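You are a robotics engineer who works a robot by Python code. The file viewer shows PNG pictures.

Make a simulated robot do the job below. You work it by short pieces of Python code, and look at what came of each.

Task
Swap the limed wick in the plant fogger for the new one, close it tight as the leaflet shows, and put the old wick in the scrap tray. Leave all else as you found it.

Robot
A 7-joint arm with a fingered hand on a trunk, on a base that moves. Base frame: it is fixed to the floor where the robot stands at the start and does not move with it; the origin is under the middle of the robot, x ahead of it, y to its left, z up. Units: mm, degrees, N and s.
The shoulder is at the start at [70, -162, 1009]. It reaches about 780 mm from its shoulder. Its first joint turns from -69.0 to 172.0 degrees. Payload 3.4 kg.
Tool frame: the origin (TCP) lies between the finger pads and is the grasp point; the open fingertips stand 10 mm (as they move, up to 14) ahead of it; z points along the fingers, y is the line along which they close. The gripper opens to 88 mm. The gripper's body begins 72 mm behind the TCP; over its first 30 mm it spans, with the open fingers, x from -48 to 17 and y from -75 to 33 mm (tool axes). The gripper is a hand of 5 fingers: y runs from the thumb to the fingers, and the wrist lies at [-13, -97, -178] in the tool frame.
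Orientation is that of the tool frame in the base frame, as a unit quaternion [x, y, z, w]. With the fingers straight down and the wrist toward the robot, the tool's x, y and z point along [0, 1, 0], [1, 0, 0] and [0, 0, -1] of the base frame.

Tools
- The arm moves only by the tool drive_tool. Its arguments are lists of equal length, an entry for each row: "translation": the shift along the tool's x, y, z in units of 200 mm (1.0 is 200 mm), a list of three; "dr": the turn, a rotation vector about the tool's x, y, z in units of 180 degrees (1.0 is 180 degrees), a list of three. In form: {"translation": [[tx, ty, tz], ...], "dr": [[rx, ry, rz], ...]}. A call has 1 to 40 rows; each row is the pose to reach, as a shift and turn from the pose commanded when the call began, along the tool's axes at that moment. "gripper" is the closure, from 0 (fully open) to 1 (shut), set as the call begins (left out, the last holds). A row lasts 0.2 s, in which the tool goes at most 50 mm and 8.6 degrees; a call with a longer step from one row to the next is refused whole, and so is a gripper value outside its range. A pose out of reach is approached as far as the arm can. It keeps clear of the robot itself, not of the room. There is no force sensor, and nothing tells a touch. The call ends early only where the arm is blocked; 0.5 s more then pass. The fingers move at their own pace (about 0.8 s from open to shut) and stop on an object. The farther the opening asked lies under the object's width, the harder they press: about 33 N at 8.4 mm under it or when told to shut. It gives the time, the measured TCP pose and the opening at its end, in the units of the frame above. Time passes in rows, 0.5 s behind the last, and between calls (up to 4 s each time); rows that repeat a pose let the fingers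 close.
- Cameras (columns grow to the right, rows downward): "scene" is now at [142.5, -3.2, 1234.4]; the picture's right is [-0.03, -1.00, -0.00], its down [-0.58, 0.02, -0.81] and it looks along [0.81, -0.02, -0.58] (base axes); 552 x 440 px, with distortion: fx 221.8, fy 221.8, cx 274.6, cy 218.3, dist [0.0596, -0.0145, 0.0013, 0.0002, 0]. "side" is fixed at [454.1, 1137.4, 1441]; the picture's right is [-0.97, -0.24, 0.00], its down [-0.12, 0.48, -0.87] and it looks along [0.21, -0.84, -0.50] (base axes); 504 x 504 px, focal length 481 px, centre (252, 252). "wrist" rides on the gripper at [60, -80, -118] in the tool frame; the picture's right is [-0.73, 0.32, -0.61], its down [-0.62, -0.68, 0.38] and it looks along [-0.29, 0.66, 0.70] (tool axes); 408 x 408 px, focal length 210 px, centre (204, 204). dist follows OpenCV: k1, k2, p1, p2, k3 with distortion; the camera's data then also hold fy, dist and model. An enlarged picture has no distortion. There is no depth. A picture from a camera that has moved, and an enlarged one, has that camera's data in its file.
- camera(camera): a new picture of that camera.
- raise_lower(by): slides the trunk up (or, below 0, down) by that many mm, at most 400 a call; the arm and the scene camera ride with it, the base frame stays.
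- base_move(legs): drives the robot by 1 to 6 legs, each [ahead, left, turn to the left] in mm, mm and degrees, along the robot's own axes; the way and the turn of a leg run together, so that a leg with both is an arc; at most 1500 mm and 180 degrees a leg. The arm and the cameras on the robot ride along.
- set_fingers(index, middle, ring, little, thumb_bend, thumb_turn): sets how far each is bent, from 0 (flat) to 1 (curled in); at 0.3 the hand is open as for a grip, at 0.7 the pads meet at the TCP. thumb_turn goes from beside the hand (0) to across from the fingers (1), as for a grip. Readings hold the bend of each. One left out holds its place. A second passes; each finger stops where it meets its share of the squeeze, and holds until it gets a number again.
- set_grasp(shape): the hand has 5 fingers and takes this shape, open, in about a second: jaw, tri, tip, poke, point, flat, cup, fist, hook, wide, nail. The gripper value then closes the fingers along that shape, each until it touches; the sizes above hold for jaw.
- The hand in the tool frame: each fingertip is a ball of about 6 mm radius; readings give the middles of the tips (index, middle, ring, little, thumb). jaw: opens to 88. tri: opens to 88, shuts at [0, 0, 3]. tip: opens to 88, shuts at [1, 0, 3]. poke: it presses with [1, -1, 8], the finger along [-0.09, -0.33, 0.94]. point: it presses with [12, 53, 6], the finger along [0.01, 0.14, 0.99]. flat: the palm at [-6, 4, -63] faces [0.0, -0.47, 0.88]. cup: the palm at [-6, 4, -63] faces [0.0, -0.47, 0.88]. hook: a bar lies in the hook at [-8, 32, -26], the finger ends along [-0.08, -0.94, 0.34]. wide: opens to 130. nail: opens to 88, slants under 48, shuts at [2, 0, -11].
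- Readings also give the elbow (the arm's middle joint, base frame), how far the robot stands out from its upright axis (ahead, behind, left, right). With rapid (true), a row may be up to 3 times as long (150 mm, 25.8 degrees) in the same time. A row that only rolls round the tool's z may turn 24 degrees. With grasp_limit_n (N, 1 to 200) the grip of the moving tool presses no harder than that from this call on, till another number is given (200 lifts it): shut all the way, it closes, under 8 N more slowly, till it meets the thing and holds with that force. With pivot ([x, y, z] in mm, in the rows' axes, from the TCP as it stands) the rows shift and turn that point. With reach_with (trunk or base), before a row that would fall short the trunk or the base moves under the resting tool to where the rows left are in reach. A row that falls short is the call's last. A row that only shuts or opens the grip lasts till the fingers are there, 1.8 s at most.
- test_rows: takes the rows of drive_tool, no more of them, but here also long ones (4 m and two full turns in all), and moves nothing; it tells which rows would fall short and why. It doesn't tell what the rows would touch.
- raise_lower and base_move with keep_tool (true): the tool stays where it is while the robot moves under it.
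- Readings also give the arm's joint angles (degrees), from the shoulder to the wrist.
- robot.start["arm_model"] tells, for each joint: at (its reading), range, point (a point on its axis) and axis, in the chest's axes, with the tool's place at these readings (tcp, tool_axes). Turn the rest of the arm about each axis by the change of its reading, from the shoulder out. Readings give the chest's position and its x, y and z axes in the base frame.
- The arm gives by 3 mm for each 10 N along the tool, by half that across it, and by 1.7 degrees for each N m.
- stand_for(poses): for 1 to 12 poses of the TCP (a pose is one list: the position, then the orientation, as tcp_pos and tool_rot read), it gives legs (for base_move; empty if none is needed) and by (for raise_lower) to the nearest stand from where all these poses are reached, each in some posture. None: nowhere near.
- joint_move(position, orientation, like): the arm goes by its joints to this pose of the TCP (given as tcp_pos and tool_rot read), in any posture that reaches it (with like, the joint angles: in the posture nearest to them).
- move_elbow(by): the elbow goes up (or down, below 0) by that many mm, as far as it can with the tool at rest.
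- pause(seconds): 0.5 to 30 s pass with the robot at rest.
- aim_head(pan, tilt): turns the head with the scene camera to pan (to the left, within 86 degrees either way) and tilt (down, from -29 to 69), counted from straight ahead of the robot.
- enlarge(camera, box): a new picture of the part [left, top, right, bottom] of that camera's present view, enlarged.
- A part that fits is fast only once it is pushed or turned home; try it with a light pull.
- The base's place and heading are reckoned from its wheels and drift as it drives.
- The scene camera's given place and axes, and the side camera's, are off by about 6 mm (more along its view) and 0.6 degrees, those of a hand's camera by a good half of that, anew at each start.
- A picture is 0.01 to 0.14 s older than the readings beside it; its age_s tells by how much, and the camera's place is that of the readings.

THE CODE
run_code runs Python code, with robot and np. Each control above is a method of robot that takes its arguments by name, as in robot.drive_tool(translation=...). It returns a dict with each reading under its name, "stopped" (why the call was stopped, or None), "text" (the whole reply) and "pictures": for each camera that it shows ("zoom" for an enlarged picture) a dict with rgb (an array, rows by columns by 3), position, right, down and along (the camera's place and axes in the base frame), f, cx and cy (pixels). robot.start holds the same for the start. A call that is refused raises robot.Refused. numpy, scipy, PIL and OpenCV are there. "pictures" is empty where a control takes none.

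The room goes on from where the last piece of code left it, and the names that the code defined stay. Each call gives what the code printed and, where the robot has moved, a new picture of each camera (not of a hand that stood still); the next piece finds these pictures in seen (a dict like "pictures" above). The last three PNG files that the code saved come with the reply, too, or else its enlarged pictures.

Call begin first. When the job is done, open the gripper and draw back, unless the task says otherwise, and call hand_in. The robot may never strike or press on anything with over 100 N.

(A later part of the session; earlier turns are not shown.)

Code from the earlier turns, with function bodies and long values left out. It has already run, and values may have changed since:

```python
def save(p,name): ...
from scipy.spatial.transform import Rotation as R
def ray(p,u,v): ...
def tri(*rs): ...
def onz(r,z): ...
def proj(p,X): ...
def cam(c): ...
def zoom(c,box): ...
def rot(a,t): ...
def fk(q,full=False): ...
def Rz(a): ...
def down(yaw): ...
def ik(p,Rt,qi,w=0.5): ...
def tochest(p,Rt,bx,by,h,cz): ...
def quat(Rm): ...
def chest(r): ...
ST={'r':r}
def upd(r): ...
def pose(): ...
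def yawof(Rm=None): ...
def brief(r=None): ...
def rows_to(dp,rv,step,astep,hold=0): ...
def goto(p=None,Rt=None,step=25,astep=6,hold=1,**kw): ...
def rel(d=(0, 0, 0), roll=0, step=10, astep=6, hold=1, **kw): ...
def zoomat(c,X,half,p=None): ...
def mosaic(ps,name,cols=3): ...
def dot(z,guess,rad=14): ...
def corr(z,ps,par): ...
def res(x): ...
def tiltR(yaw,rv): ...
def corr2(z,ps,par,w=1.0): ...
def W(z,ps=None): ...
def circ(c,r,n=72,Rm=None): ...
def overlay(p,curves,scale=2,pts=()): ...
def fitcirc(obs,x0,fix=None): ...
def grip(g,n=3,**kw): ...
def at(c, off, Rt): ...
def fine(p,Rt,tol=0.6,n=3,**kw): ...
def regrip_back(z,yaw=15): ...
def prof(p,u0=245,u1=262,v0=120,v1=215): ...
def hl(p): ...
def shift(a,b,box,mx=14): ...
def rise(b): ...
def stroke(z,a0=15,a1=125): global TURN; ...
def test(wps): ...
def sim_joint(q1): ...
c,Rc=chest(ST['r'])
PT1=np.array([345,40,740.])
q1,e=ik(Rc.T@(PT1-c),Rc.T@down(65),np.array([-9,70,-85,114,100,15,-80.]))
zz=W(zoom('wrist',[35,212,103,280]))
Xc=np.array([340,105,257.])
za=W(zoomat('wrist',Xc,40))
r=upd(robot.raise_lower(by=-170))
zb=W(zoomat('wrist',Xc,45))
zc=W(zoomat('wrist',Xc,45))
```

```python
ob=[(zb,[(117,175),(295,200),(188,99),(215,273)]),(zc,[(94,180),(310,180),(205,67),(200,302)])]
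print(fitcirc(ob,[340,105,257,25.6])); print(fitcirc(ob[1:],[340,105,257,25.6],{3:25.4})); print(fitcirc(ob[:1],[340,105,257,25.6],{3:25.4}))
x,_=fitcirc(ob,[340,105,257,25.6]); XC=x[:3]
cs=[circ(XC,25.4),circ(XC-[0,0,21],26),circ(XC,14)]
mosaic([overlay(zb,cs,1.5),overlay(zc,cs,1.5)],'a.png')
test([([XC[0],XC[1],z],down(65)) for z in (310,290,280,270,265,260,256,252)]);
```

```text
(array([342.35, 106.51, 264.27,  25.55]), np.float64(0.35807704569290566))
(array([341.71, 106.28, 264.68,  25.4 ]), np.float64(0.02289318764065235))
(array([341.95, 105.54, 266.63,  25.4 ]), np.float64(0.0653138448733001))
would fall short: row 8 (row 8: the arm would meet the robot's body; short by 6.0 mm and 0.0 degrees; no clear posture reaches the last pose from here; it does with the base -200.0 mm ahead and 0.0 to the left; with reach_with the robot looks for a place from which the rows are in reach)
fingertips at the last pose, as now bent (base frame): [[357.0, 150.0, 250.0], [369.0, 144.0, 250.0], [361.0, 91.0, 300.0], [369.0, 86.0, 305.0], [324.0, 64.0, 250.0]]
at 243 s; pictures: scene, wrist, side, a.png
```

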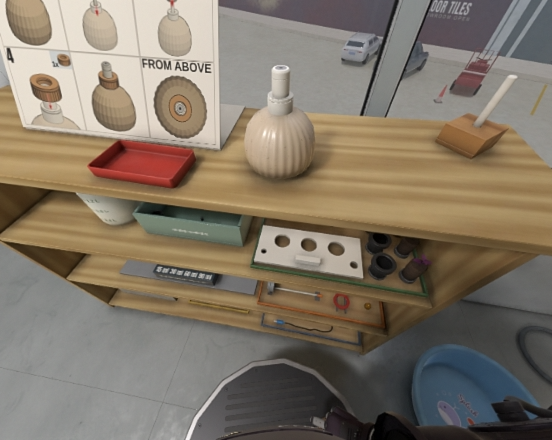

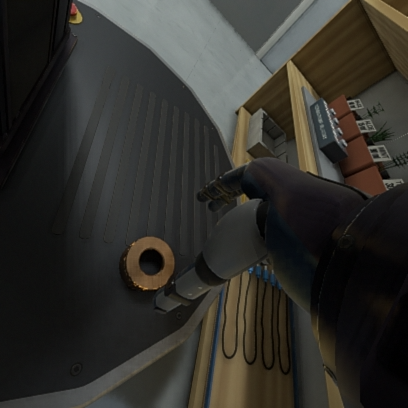

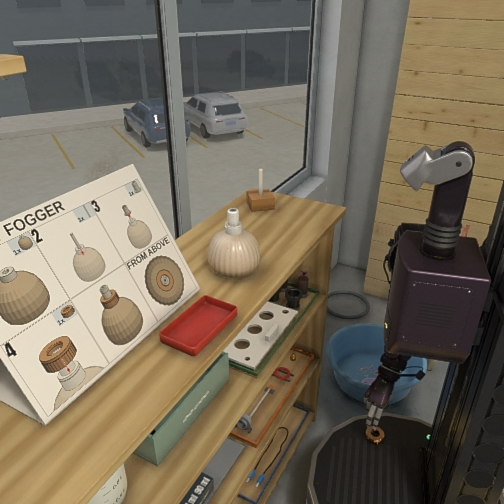

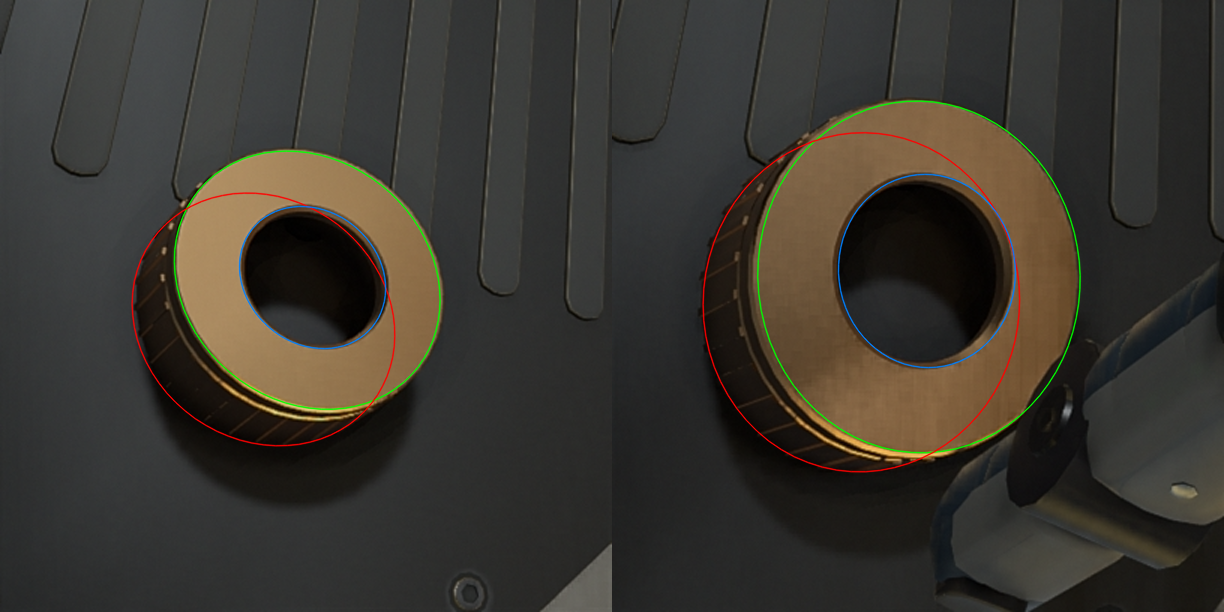

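```python
XC=np.array([341.9,106.3,264.7])
goto([*XC[:2],290],down(65),step=12,hold=2); brief()
fine(np.array([*XC[:2],275]),down(65),n=2); brief()
goto([*XC[:2],258.5],down(65),step=5,hold=2); brief()
def held_view(cs_tool,half=50,cen=(0,0,0),scale=1.5):
    p,Rm=pose(); z=W(zoomat('wrist',p+Rm@np.array(cen,float),half))
    return overlay(z,[circ(p+Rm@np.array(c,float),r_,Rm=Rm) for c,r_ in cs_tool],scale),z
COL=lambda top:[((0,0,-top),25.4),((0,0,21-top),26),((0,0,-top),14)]
i0,_=held_view(COL(6.5))
grip(1-60/88,2)
r=grip(1,4,grasp_limit_n=6); brief(); print(r['fingertips'])
i1,_=held_view(COL(6.5))
rel(d=(0,0,6),step=2,hold=2); brief(); print(ST['r']['fingertips'])
i2,_=held_view(COL(6.5))
r=upd(robot.pause(seconds=10)); brief(); print(r['fingertips'])
i3,_=held_view(COL(6.5))
mosaic([i0,i1,i2,i3],'a.png',2)
```

```text
tcp [342.7 105.  289.4] yaw 64.8 zaxis [-0.002, 0.002, -1.0] w 78.9 q [-7.5, 51.7, -82.1, 92.3, 109.7, 14.1, -94.1] stop None
tcp [341.2 105.6 274.5] yaw 65.3 zaxis [0.001, 0.004, -1.0] w 78.9 q [-9.6, 48.8, -78.4, 87.1, 98.7, 11.3, -85.2] stop None
tcp [342.2 106.4 258.3] yaw 65.2 zaxis [0.001, -0.006, -1.0] w 78.9 q [-9.0, 46.2, -78.6, 82.3, 89.5, 10.9, -76.0] stop None
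tcp [342.2 106.2 258.2] yaw 65.2 zaxis [0.001, -0.006, -1.0] w 44.4 q [-9.0, 46.2, -78.6, 82.3, 89.5, 10.9, -76.0] stop None
[[7.0, 26.6, 3.3], [-6.6, 25.6, 3.8], [-20.8, -6.6, -51.5], [-30.0, -6.4, -56.1], [0.6, -32.2, 1.5]]
tcp [341.2 107.9 264.7] yaw 65.2 zaxis [0.001, -0.006, -1.0] w 44.7 q [-9.9, 47.1, -77.4, 84.3, 94.8, 10.4, -81.8] stop None
[[8.2, 26.3, 2.5], [-6.6, 25.6, 3.8], [-20.9, -4.6, -53.8], [-29.8, -5.5, -58.4], [0.5, -32.0, 2.7]]
tcp [341.2 108.  264.7] yaw 65.2 zaxis [0.001, -0.006, -1.0] w 44.8 q [-9.9, 47.1, -77.4, 84.3, 94.7, 10.4, -81.8] stop None
[[7.3, 26.3, 3.4], [-6.6, 25.6, 3.8], [-21.4, -4.0, -55.7], [-30.6, -3.9, -58.6], [0.8, -33.0, 2.3]]
at 262 s; pictures: scene, wrist, side, a.png
```

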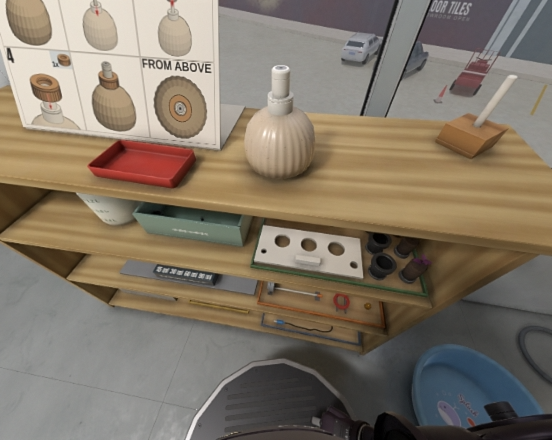

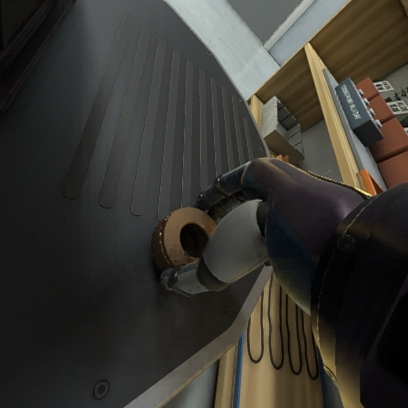

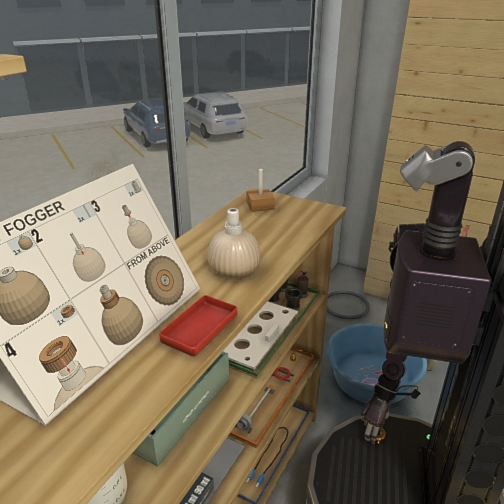

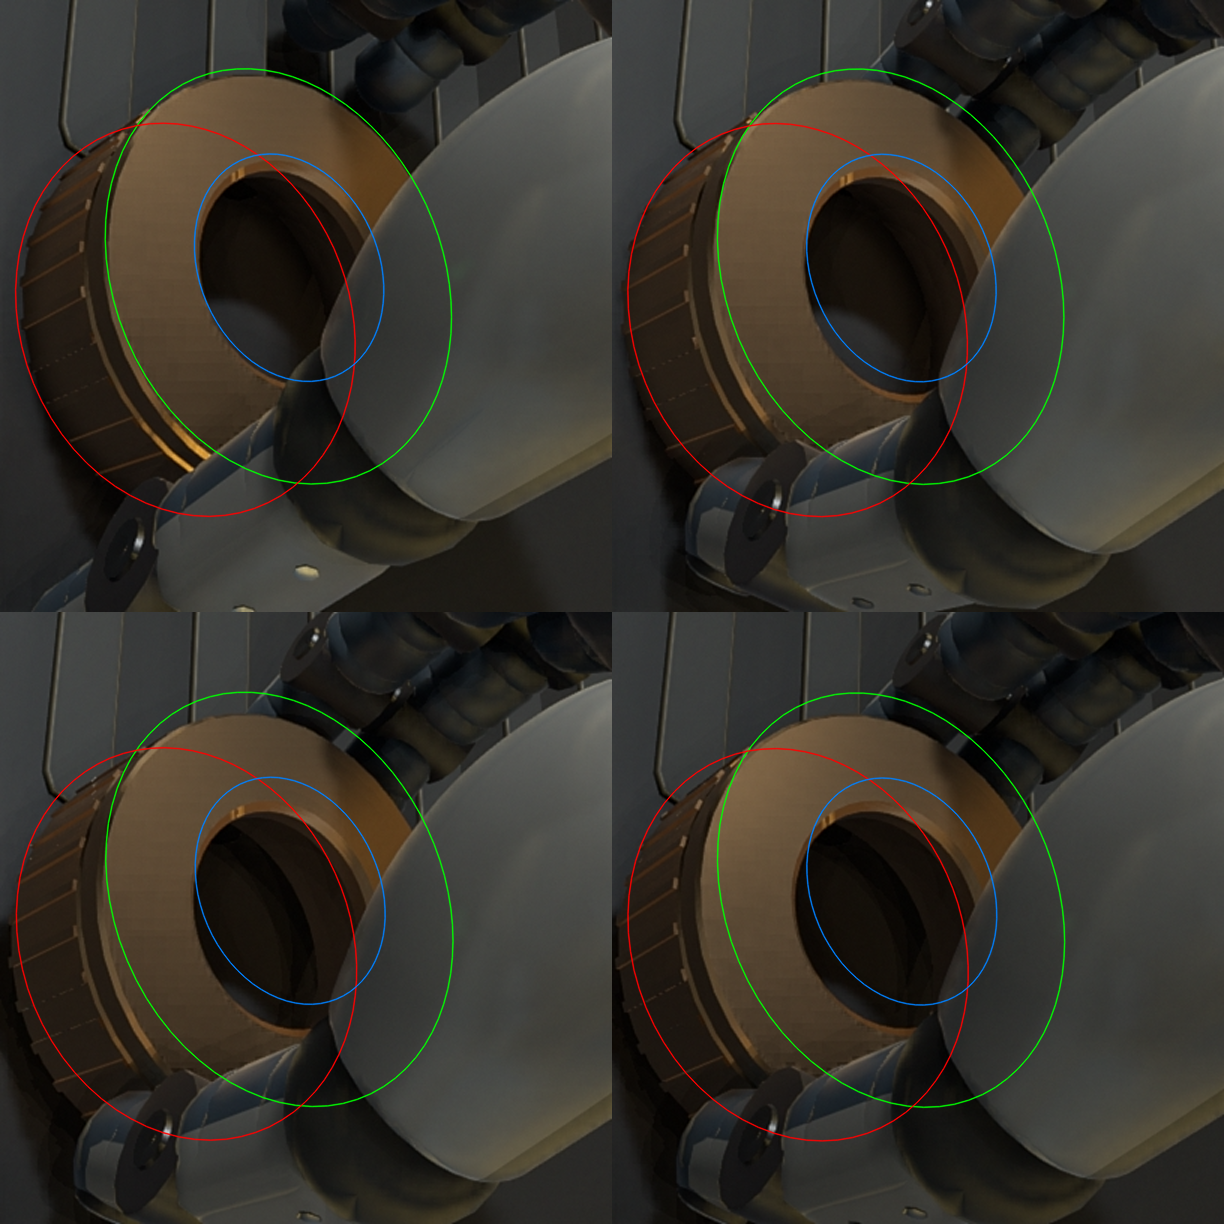

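```python
IM=[];ZZ=[]
for k in range(4):
    i,z=held_view(COL(6.5)); IM.append(i); ZZ.append(z)
    print(ST['r']['time_s'],ST['r']['width'],ST['r']['fingertips'][0:2],ST['r']['fingertips'][4],ST['r']['bend'])
    if k: print(shift(ZZ[k-1],z,(40,130,90,260),20),shift(ZZ[k-1],z,(115,100,190,170),20))
    if k<3: upd(robot.pause(seconds=3))
mosaic(IM,'a.png',2)
p,Rm=pose()
mosaic([zoomat('side',p,22)],'b.png')
```

```text
262.4 44.8 [[7.3, 26.3, 3.4], [-6.6, 25.6, 3.8]] [0.8, -33.0, 2.3] [0.51, 0.52, 1.0, 1.0, 0.47, 0.99]
265.4 45.9 [[7.3, 26.3, 3.4], [-6.6, 25.6, 3.8]] [0.2, -33.4, 3.3] [0.52, 0.52, 1.0, 1.0, 0.46, 1.0]
(3.0, 3.5, 0.97) (2.75, 2.5, 1.0)
268.4 44.6 [[7.3, 26.3, 3.4], [-6.6, 25.6, 3.8]] [0.1, -33.6, 1.6] [0.52, 0.52, 1.0, 1.0, 0.48, 1.0]
(0.5, -2.75, 0.99) (0.0, -1.5, 1.0)
271.4 44.6 [[7.3, 26.3, 3.4], [-6.6, 25.6, 3.8]] [0.1, -33.6, 1.6] [0.52, 0.52, 1.0, 1.0, 0.48, 1.0]
(0.0, 0.0, 1.0) (0.0, 0.0, 1.0)
at 271 s; pictures: scene, wrist, side, a.png, b.png
```

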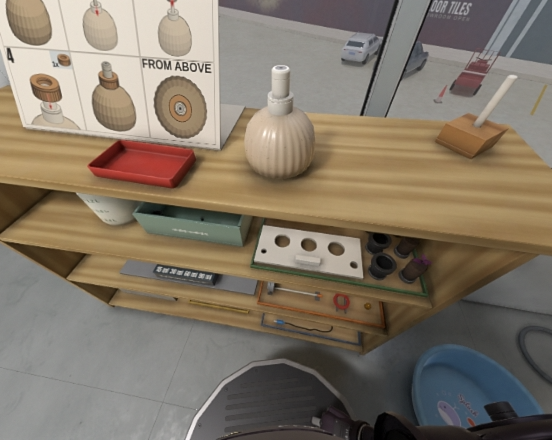

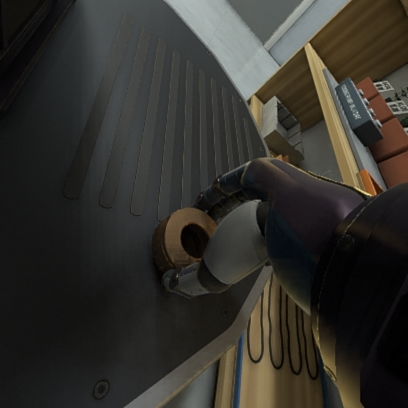

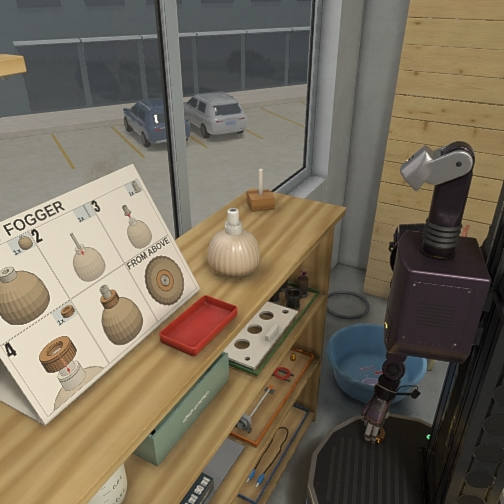

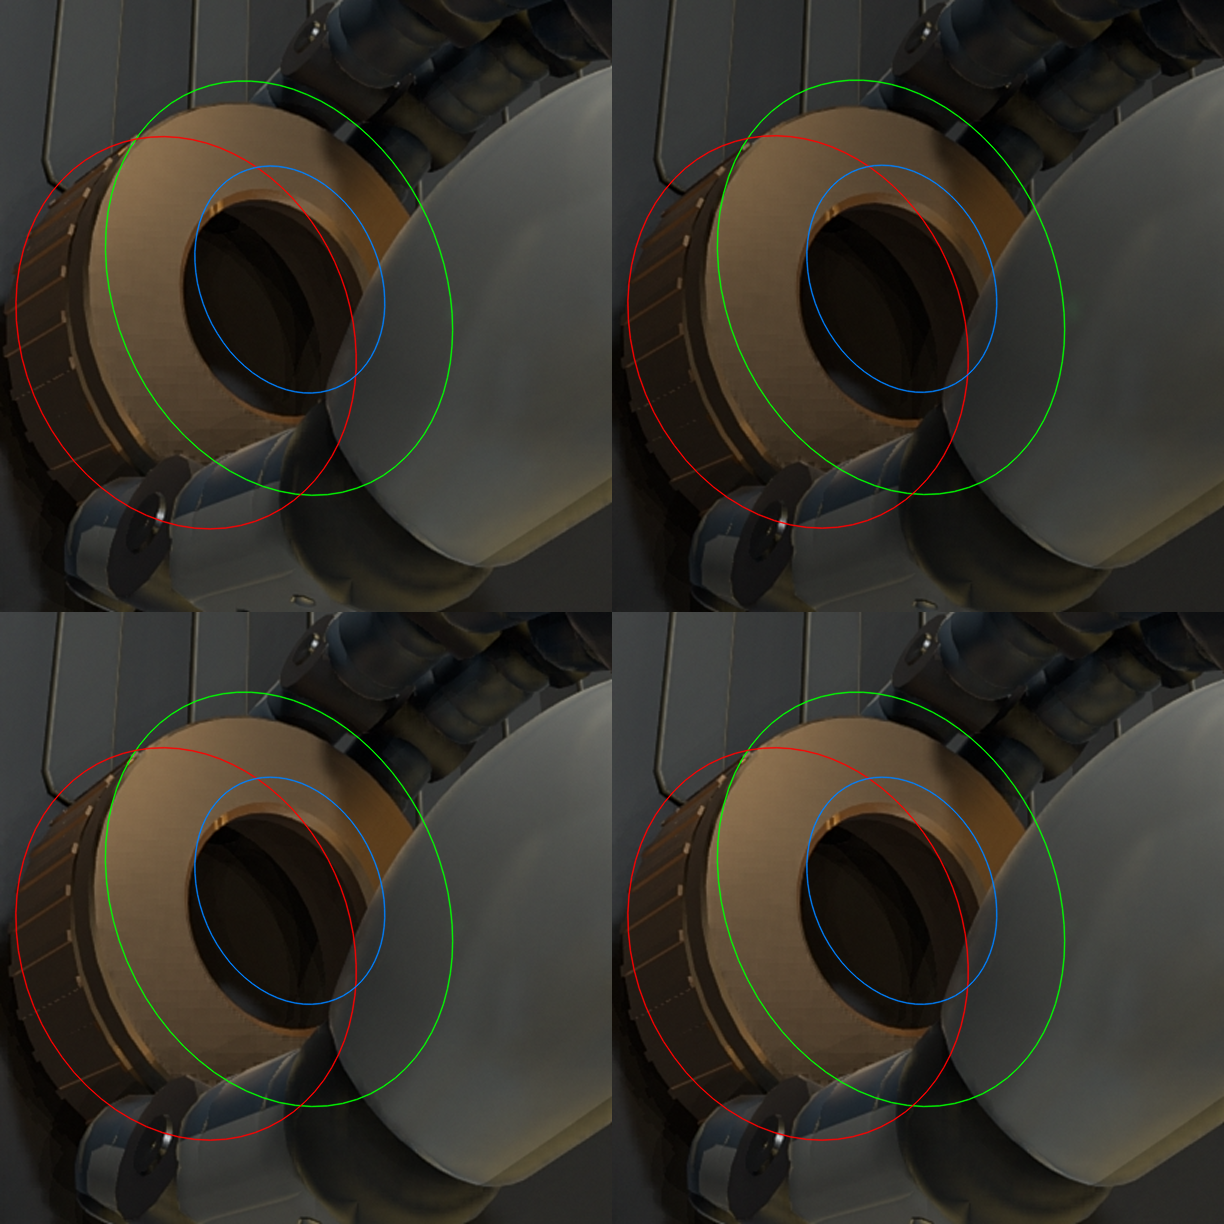

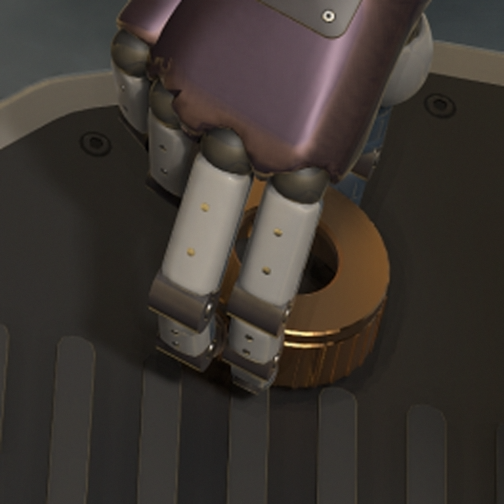

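```python
IM=[];ZZ=[]
def chk(tag=''):
    i,z=held_view(COL(6.5)); IM.append(i); ZZ.append(z); r=ST['r']
    s_=shift(ZZ[-2],z,(115,100,190,170),25) if len(ZZ)>1 else None
    print(tag,r['time_s'],r['tcp_pos'],r['width'],r['fingertips'][0:2],r['fingertips'][4],s_)
chk()
rel(d=(0,0,10),step=2,hold=2); chk('up')
rel(d=(0,40,0),step=5,hold=2); chk('left')
rel(d=(0,-40,0),step=10,hold=2); chk('back')
rel(d=(0,40,0),step=20,hold=2); chk('left fast')
upd(robot.pause(seconds=4)); chk('wait')
mosaic(IM,'a.png',3)
p,Rm=pose()
mosaic([zoomat('side',p,22)],'b.png')
```

```text
271.4 [341.2, 108.0, 264.7] 44.6 [[7.3, 26.3, 3.4], [-6.6, 25.6, 3.8]] [0.1, -33.6, 1.6] None
up 272.9 [342.6, 106.8, 274.8] 44.6 [[7.3, 26.3, 3.4], [-6.6, 25.6, 3.8]] [0.1, -33.6, 1.6] (-5.25, -6.25, 0.94)
left 275.4 [342.9, 147.0, 274.7] 44.6 [[7.3, 26.3, 3.4], [-6.6, 25.6, 3.8]] [0.1, -33.6, 1.6] (3.0, -6.25, 0.99)
back 277.2 [343.0, 106.8, 275.5] 44.6 [[7.3, 26.3, 3.4], [-6.6, 25.6, 3.8]] [0.1, -33.6, 1.6] (-9.0, 3.5, 0.98)
left fast 278.3 [343.2, 146.3, 274.8] 44.5 [[7.6, 26.3, 3.7], [-7.9, 25.5, 2.8]] [0.1, -33.6, 1.6] (17.0, -7.5, 0.95)
wait 282.3 [343.2, 146.2, 274.9] 44.2 [[7.1, 25.9, 4.1], [-7.8, 24.8, 2.4]] [0.1, -33.6, 1.6] (-1.25, -0.25, 0.96)
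at 282 s; pictures: scene, wrist, side, a.png, b.png
```

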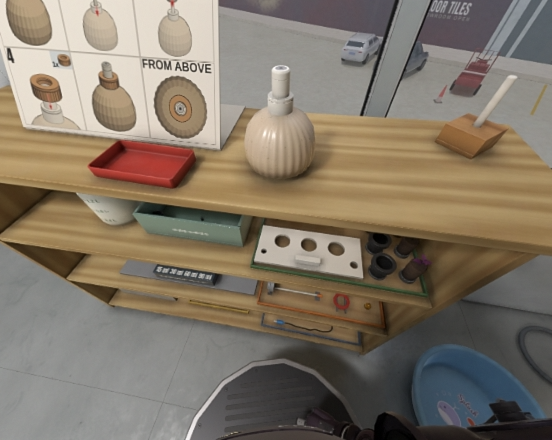

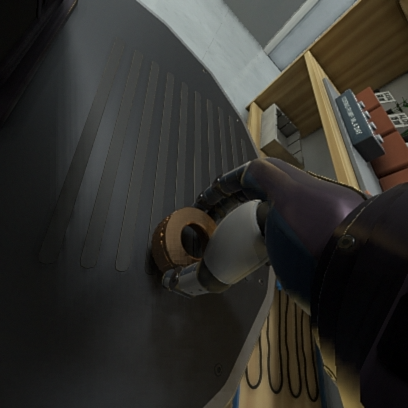

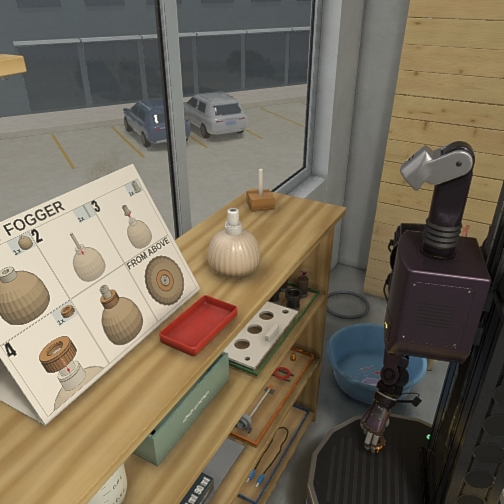

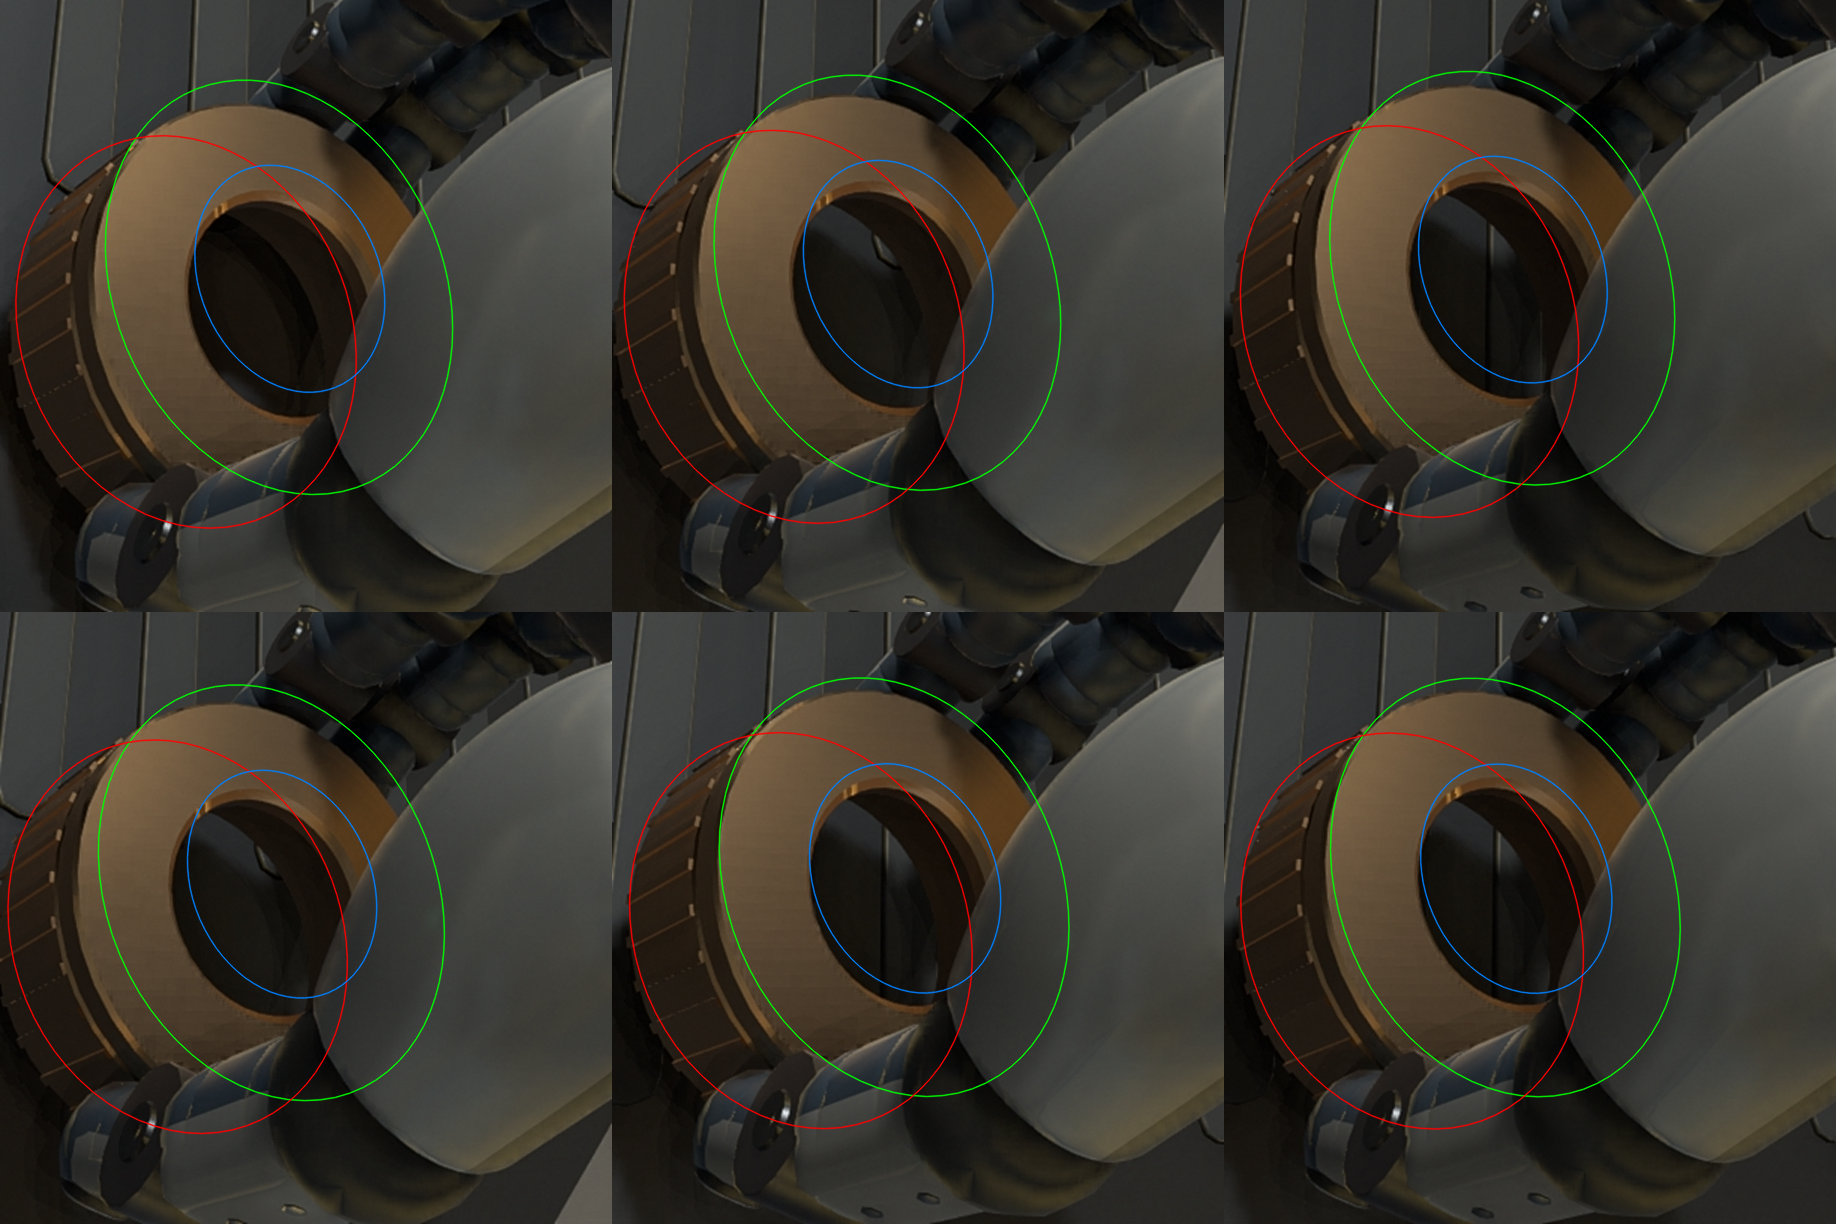

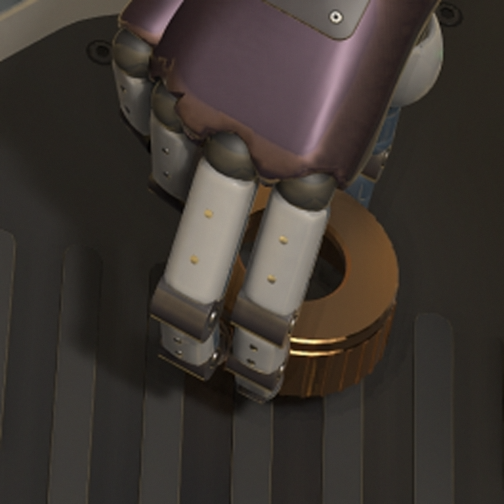

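```python
IM=[];ZZ=[]
chk()
for by in (25,125,200,180):
    r=upd(robot.raise_lower(by=by)); chk(str(by))
    if not 41<r['width']<49: break
print(r['elbow'],r['chest position'],r['joint angles'])
mosaic(IM,'a.png',3)
p,Rm=pose()
test([([450,120,860],down(65)),([520,70,885],down(65)),([650,-20,885],down(65)),([650,-20,855],down(65))]);
```

```text
282.3 [343.2, 146.2, 274.9] 44.2 [[7.1, 25.9, 4.1], [-7.8, 24.8, 2.4]] [0.1, -33.6, 1.6] None
25 283.2 [341.1, 147.6, 299.0] 44.2 [[7.1, 25.9, 4.1], [-7.8, 24.8, 2.4]] [0.1, -33.6, 1.6] (3.75, 6.25, 0.83)
125 285.4 [341.7, 147.0, 423.9] 44.2 [[7.1, 25.9, 4.1], [-7.8, 24.8, 2.4]] [0.1, -33.6, 1.6] (-25.0, 8.25, 0.78)
200 288.4 [342.4, 145.8, 625.3] 44.2 [[7.1, 25.9, 4.1], [-7.8, 24.8, 2.4]] [0.1, -33.6, 1.6] (25.0, -24.0, 0.2)
180 291.1 [342.0, 146.6, 804.3] 44.7 [[7.0, 25.5, 3.5], [-7.8, 24.8, 2.4]] [0.1, -33.6, 1.6] (25.0, 18.5, 0.67)
[315.4, -107.5, 1191.4] [257.9, 249.7, 1428.4] [-4.2, 44.9, -86.6, 89.3, 121.9, 17.6, -105.6]
every row is in reach
fingertips at the last pose, as now bent (base frame): [[655.0, 6.0, 852.0], [667.0, -1.0, 852.0], [668.0, -33.0, 910.0], [677.0, -37.0, 914.0], [636.0, -51.0, 853.0]]
at 291 s; pictures: scene, wrist, side, a.png
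```

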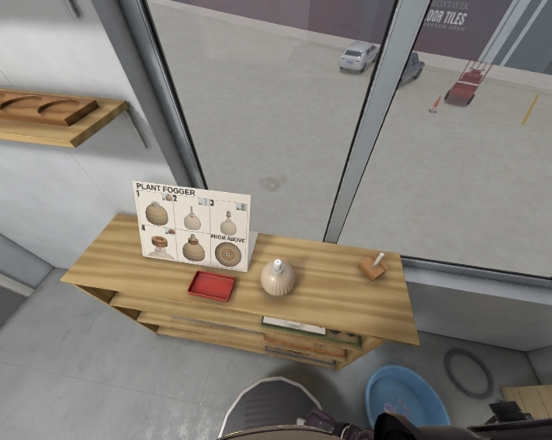

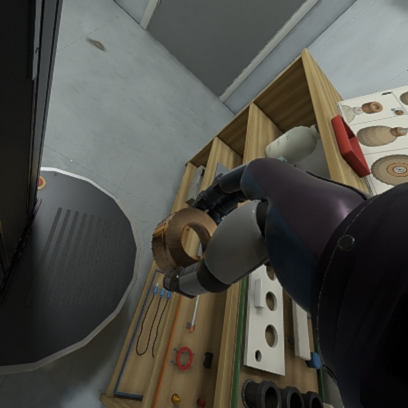

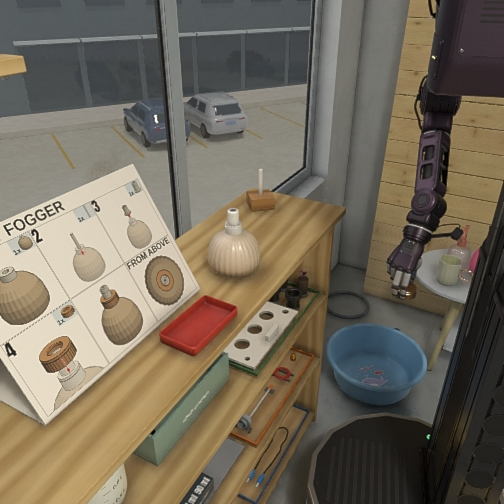

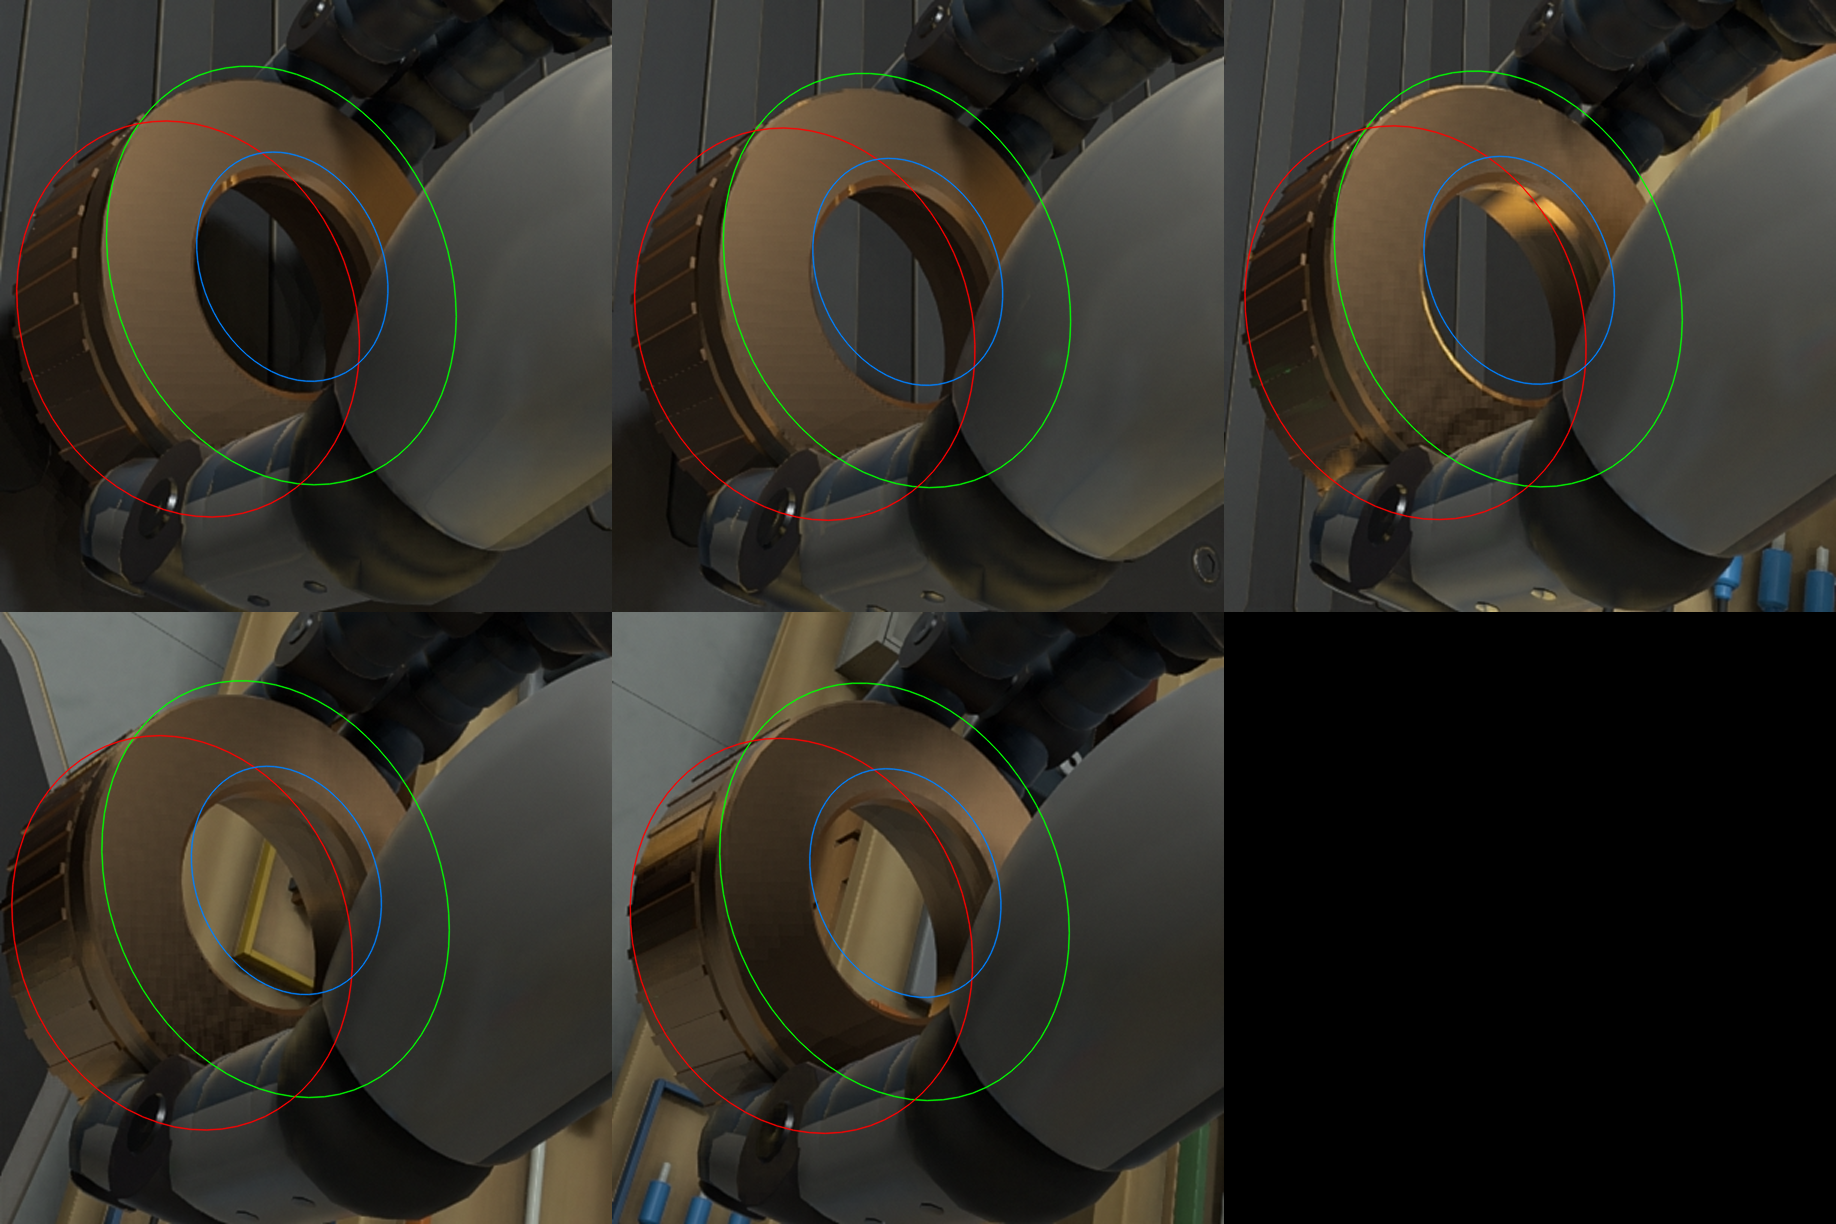

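```python
def glide(p,Rt=None,v=10,av=4,hold=1,**kw):
    p0,R0_=pose()
    if Rt is None: Rt=R0_
    dp=R0_.T@(np.array(p,float)-p0); rv=R.from_matrix(R0_.T@Rt).as_rotvec()
    n=int(np.clip(np.ceil(max(np.linalg.norm(dp)/v,np.degrees(np.linalg.norm(rv))/av))+3,3,40-hold))
    w=np.minimum(1,np.minimum(np.arange(1,n+1),np.arange(n,0,-1))/4.); s=np.cumsum(w)/w.sum(); s=np.r_[s,[1]*hold]
    r=upd(robot.drive_tool(translation=[(dp*k/200).tolist() for k in s],dr=[(rv*k/np.pi).tolist() for k in s],**kw))
    if r['stopped']: print('STOPPED',r['stopped'])
    for line in r['text'].split('\n'):
        if 'reach' in line or 'short' in line or 'block' in line: print('!!',line)
    return r
IM=[];ZZ=[]
CXY=np.array([660.,-20])
glide([470,110,878],down(65),v=9); chk('a')
if 41<ST['r']['width']<49:
    glide([*CXY,875],down(65),v=9); chk('b')
if 41<ST['r']['width']<49:
    glide([*CXY,857],down(65),v=4,hold=2); chk('c')
brief()
mosaic(IM,'a.png',3)
mosaic([zoomat('side',[*CXY,850],25)],'b.png')
```

```text
a 295.3 [471.9, 108.9, 878.7] 46.9 [[7.0, 25.5, 3.5], [-7.8, 24.8, 2.4]] [0.5, -33.4, 3.3] None
b 302.2 [659.7, -19.4, 873.5] 44.8 [[8.7, 26.4, 3.1], [-7.8, 24.8, 2.4]] [-0.6, -32.1, 3.3] (-4.75, 4.0, 0.61)
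c 304.7 [658.6, -17.8, 856.3] 44.8 [[8.7, 26.4, 3.1], [-7.8, 24.8, 2.4]] [-0.6, -32.1, 3.3] (-25.0, 6.5, 0.25)
tcp [658.6 -17.8 856.3] yaw 65.4 zaxis [-0.003, 0.005, -1.0] w 44.8 q [33.7, 46.1, -82.2, 52.2, 140.2, -34.4, -107.5] stop None
at 305 s; pictures: scene, wrist, side, a.png, b.png
```

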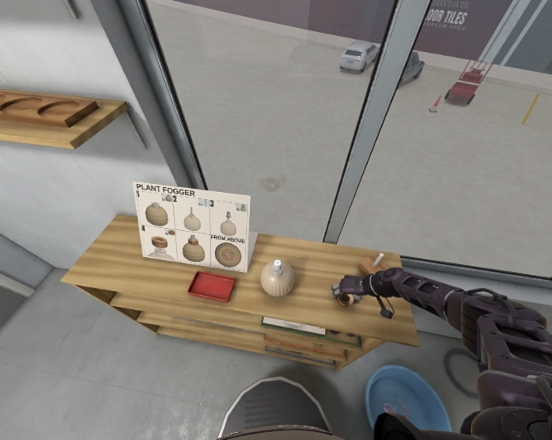

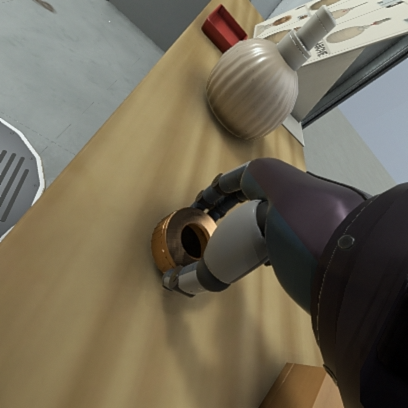

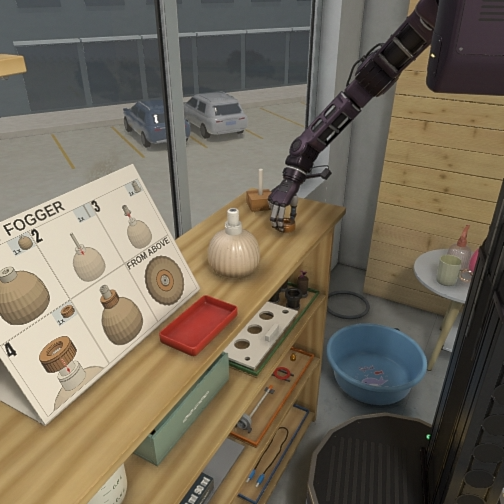

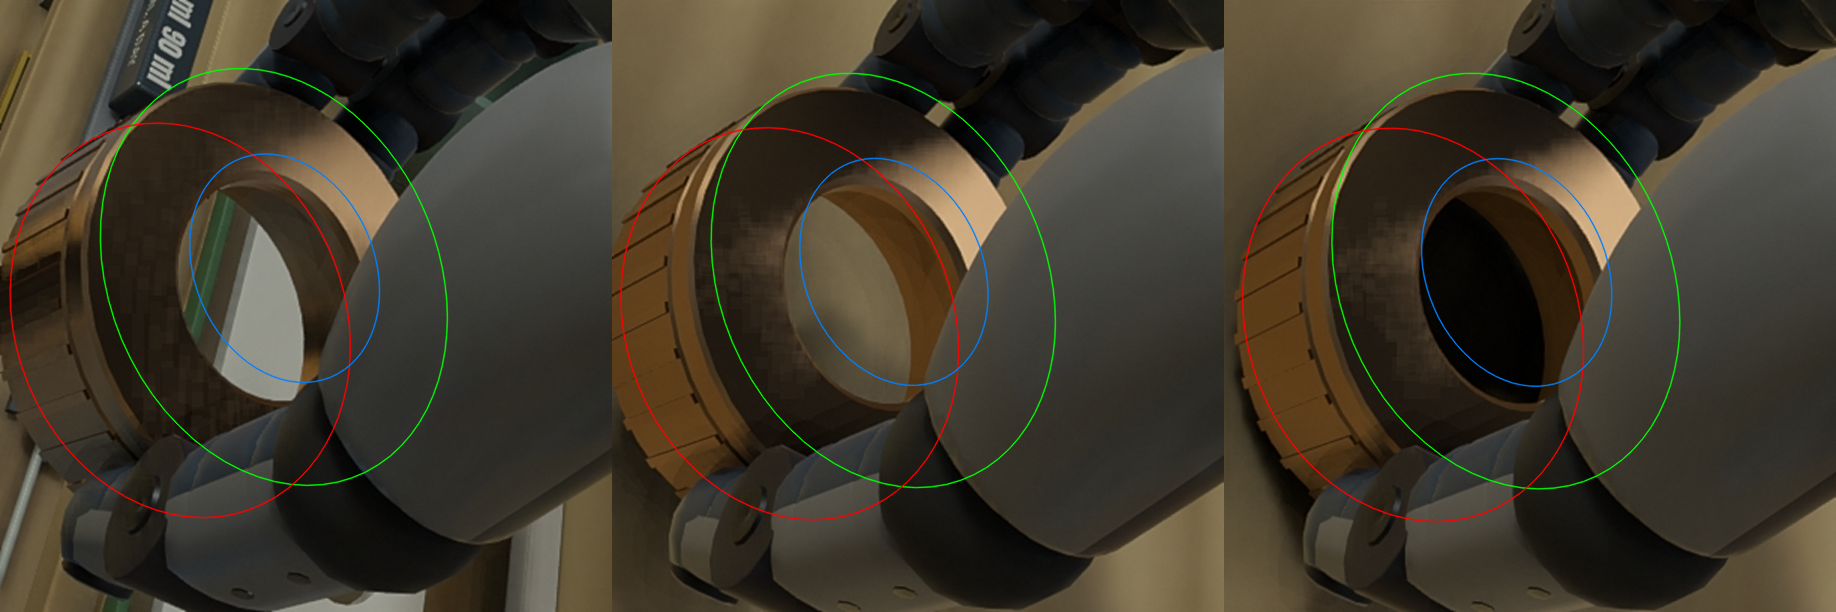

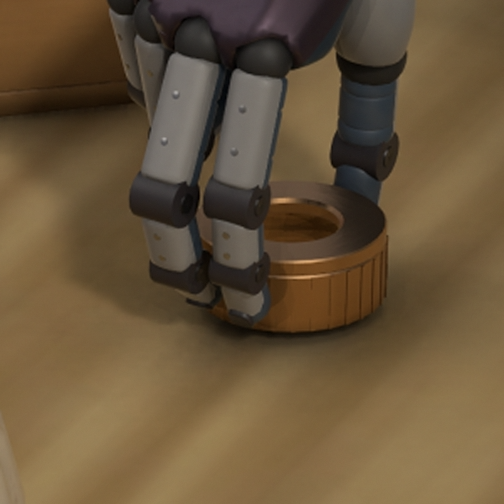

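```python
rel(d=(0,0,-1.5),hold=2); brief()
grip(1-70/88,4); brief()
rel(d=(0,0,70),step=10,hold=2); brief()
za=W(zoomat('wrist',[*CXY,855],45))
r=upd(robot.raise_lower(by=-130,keep_tool=True)); brief(); print(r['chest position'])
zb=W(zoomat('wrist',[*CXY,855],45))
mosaic([za,zb],'a.png')
```

```text
tcp [659.9 -19.5 855.7] yaw 65.4 zaxis [-0.003, 0.005, -1.0] w 44.8 q [33.7, 45.8, -82.1, 51.7, 140.2, -34.6, -107.7] stop None
tcp [659.7 -19.8 855.8] yaw 65.4 zaxis [-0.003, 0.005, -1.0] w 72.1 q [33.7, 45.9, -82.1, 51.8, 140.2, -34.6, -107.7] stop None
tcp [657.9 -18.4 925.1] yaw 65.3 zaxis [0.0, 0.002, -1.0] w 72.1 q [41.9, 58.9, -89.1, 75.2, 130.6, -28.2, -90.0] stop None
tcp [658.9 -19.3 926.8] yaw 65.3 zaxis [0.0, 0.002, -1.0] w 72.1 q [60.9, 74.6, -95.2, 100.0, 113.7, -33.6, -62.9] stop None
[257.5, 249.9, 1301.3]
at 312 s; pictures: scene, wrist, side, a.png
```

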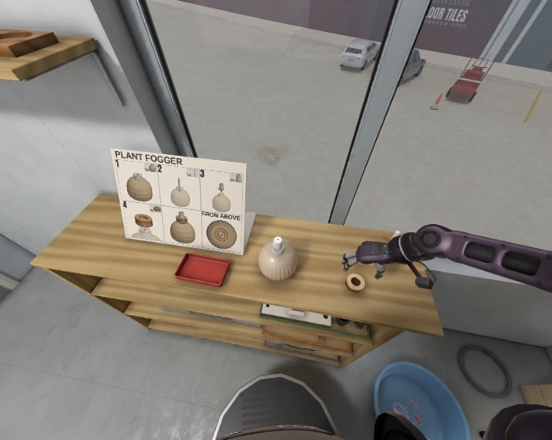

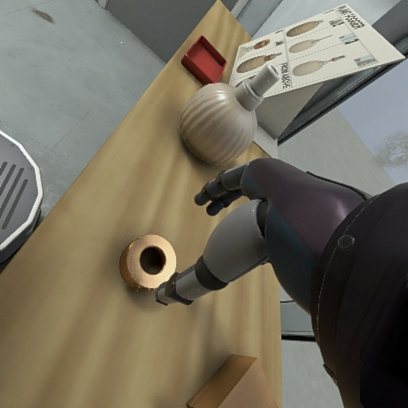

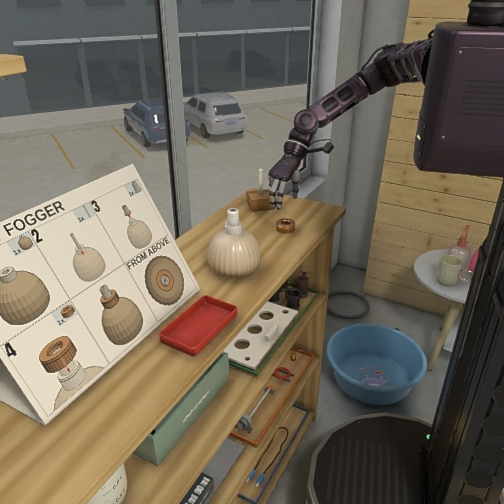

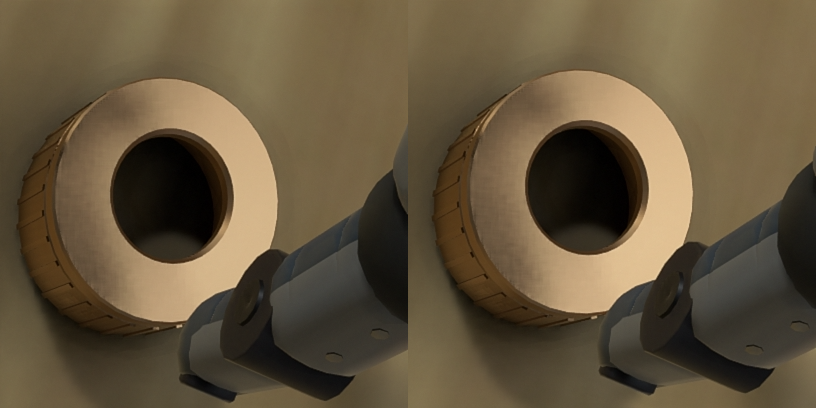

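```python
x,e=fitcirc([(za,[(55,200),(277,200),(162,78),(165,322)])],[660,-20,860,25.4],{3:25.4});print(x,e); COLP=x[:3].copy()
WT=np.array([760,-160,955.])
goto([680,-40,1030],down(50),step=20)
NW=[]
for p,yaw in [([752,-160,1020],50),([752,-160,1020],5),([700,-130,1020],30)]:
    glide(p,down(yaw),v=20,av=7,hold=2); brief()
    NW.append(W(zoomat('wrist',WT-[0,0,40],70)))
mosaic(NW+[zoomat('side',WT-[0,0,55],30)],'a.png',2)
```

```text
[657.1  -21.63 859.08  25.4 ] 0.07112937211094607
tcp [ 751.5 -161.4 1020.1] yaw 50.1 zaxis [-0.003, -0.001, -1.0] w 72.1 q [69.0, 71.7, -81.9, 67.5, 123.4, -58.2, -68.2] stop None
tcp [ 751.8 -161.3 1020.4] yaw 4.8 zaxis [0.004, 0.002, -1.0] w 72.1 q [78.0, 80.7, -95.5, 93.4, 77.8, -36.2, 14.2] stop None
tcp [ 700.  -128.2 1020.3] yaw 29.8 zaxis [0.002, 0.003, -1.0] w 72.1 q [75.1, 86.8, -93.9, 99.3, 102.4, -36.7, -26.6] stop None
at 320 s; pictures: scene, wrist, side, a.png
```

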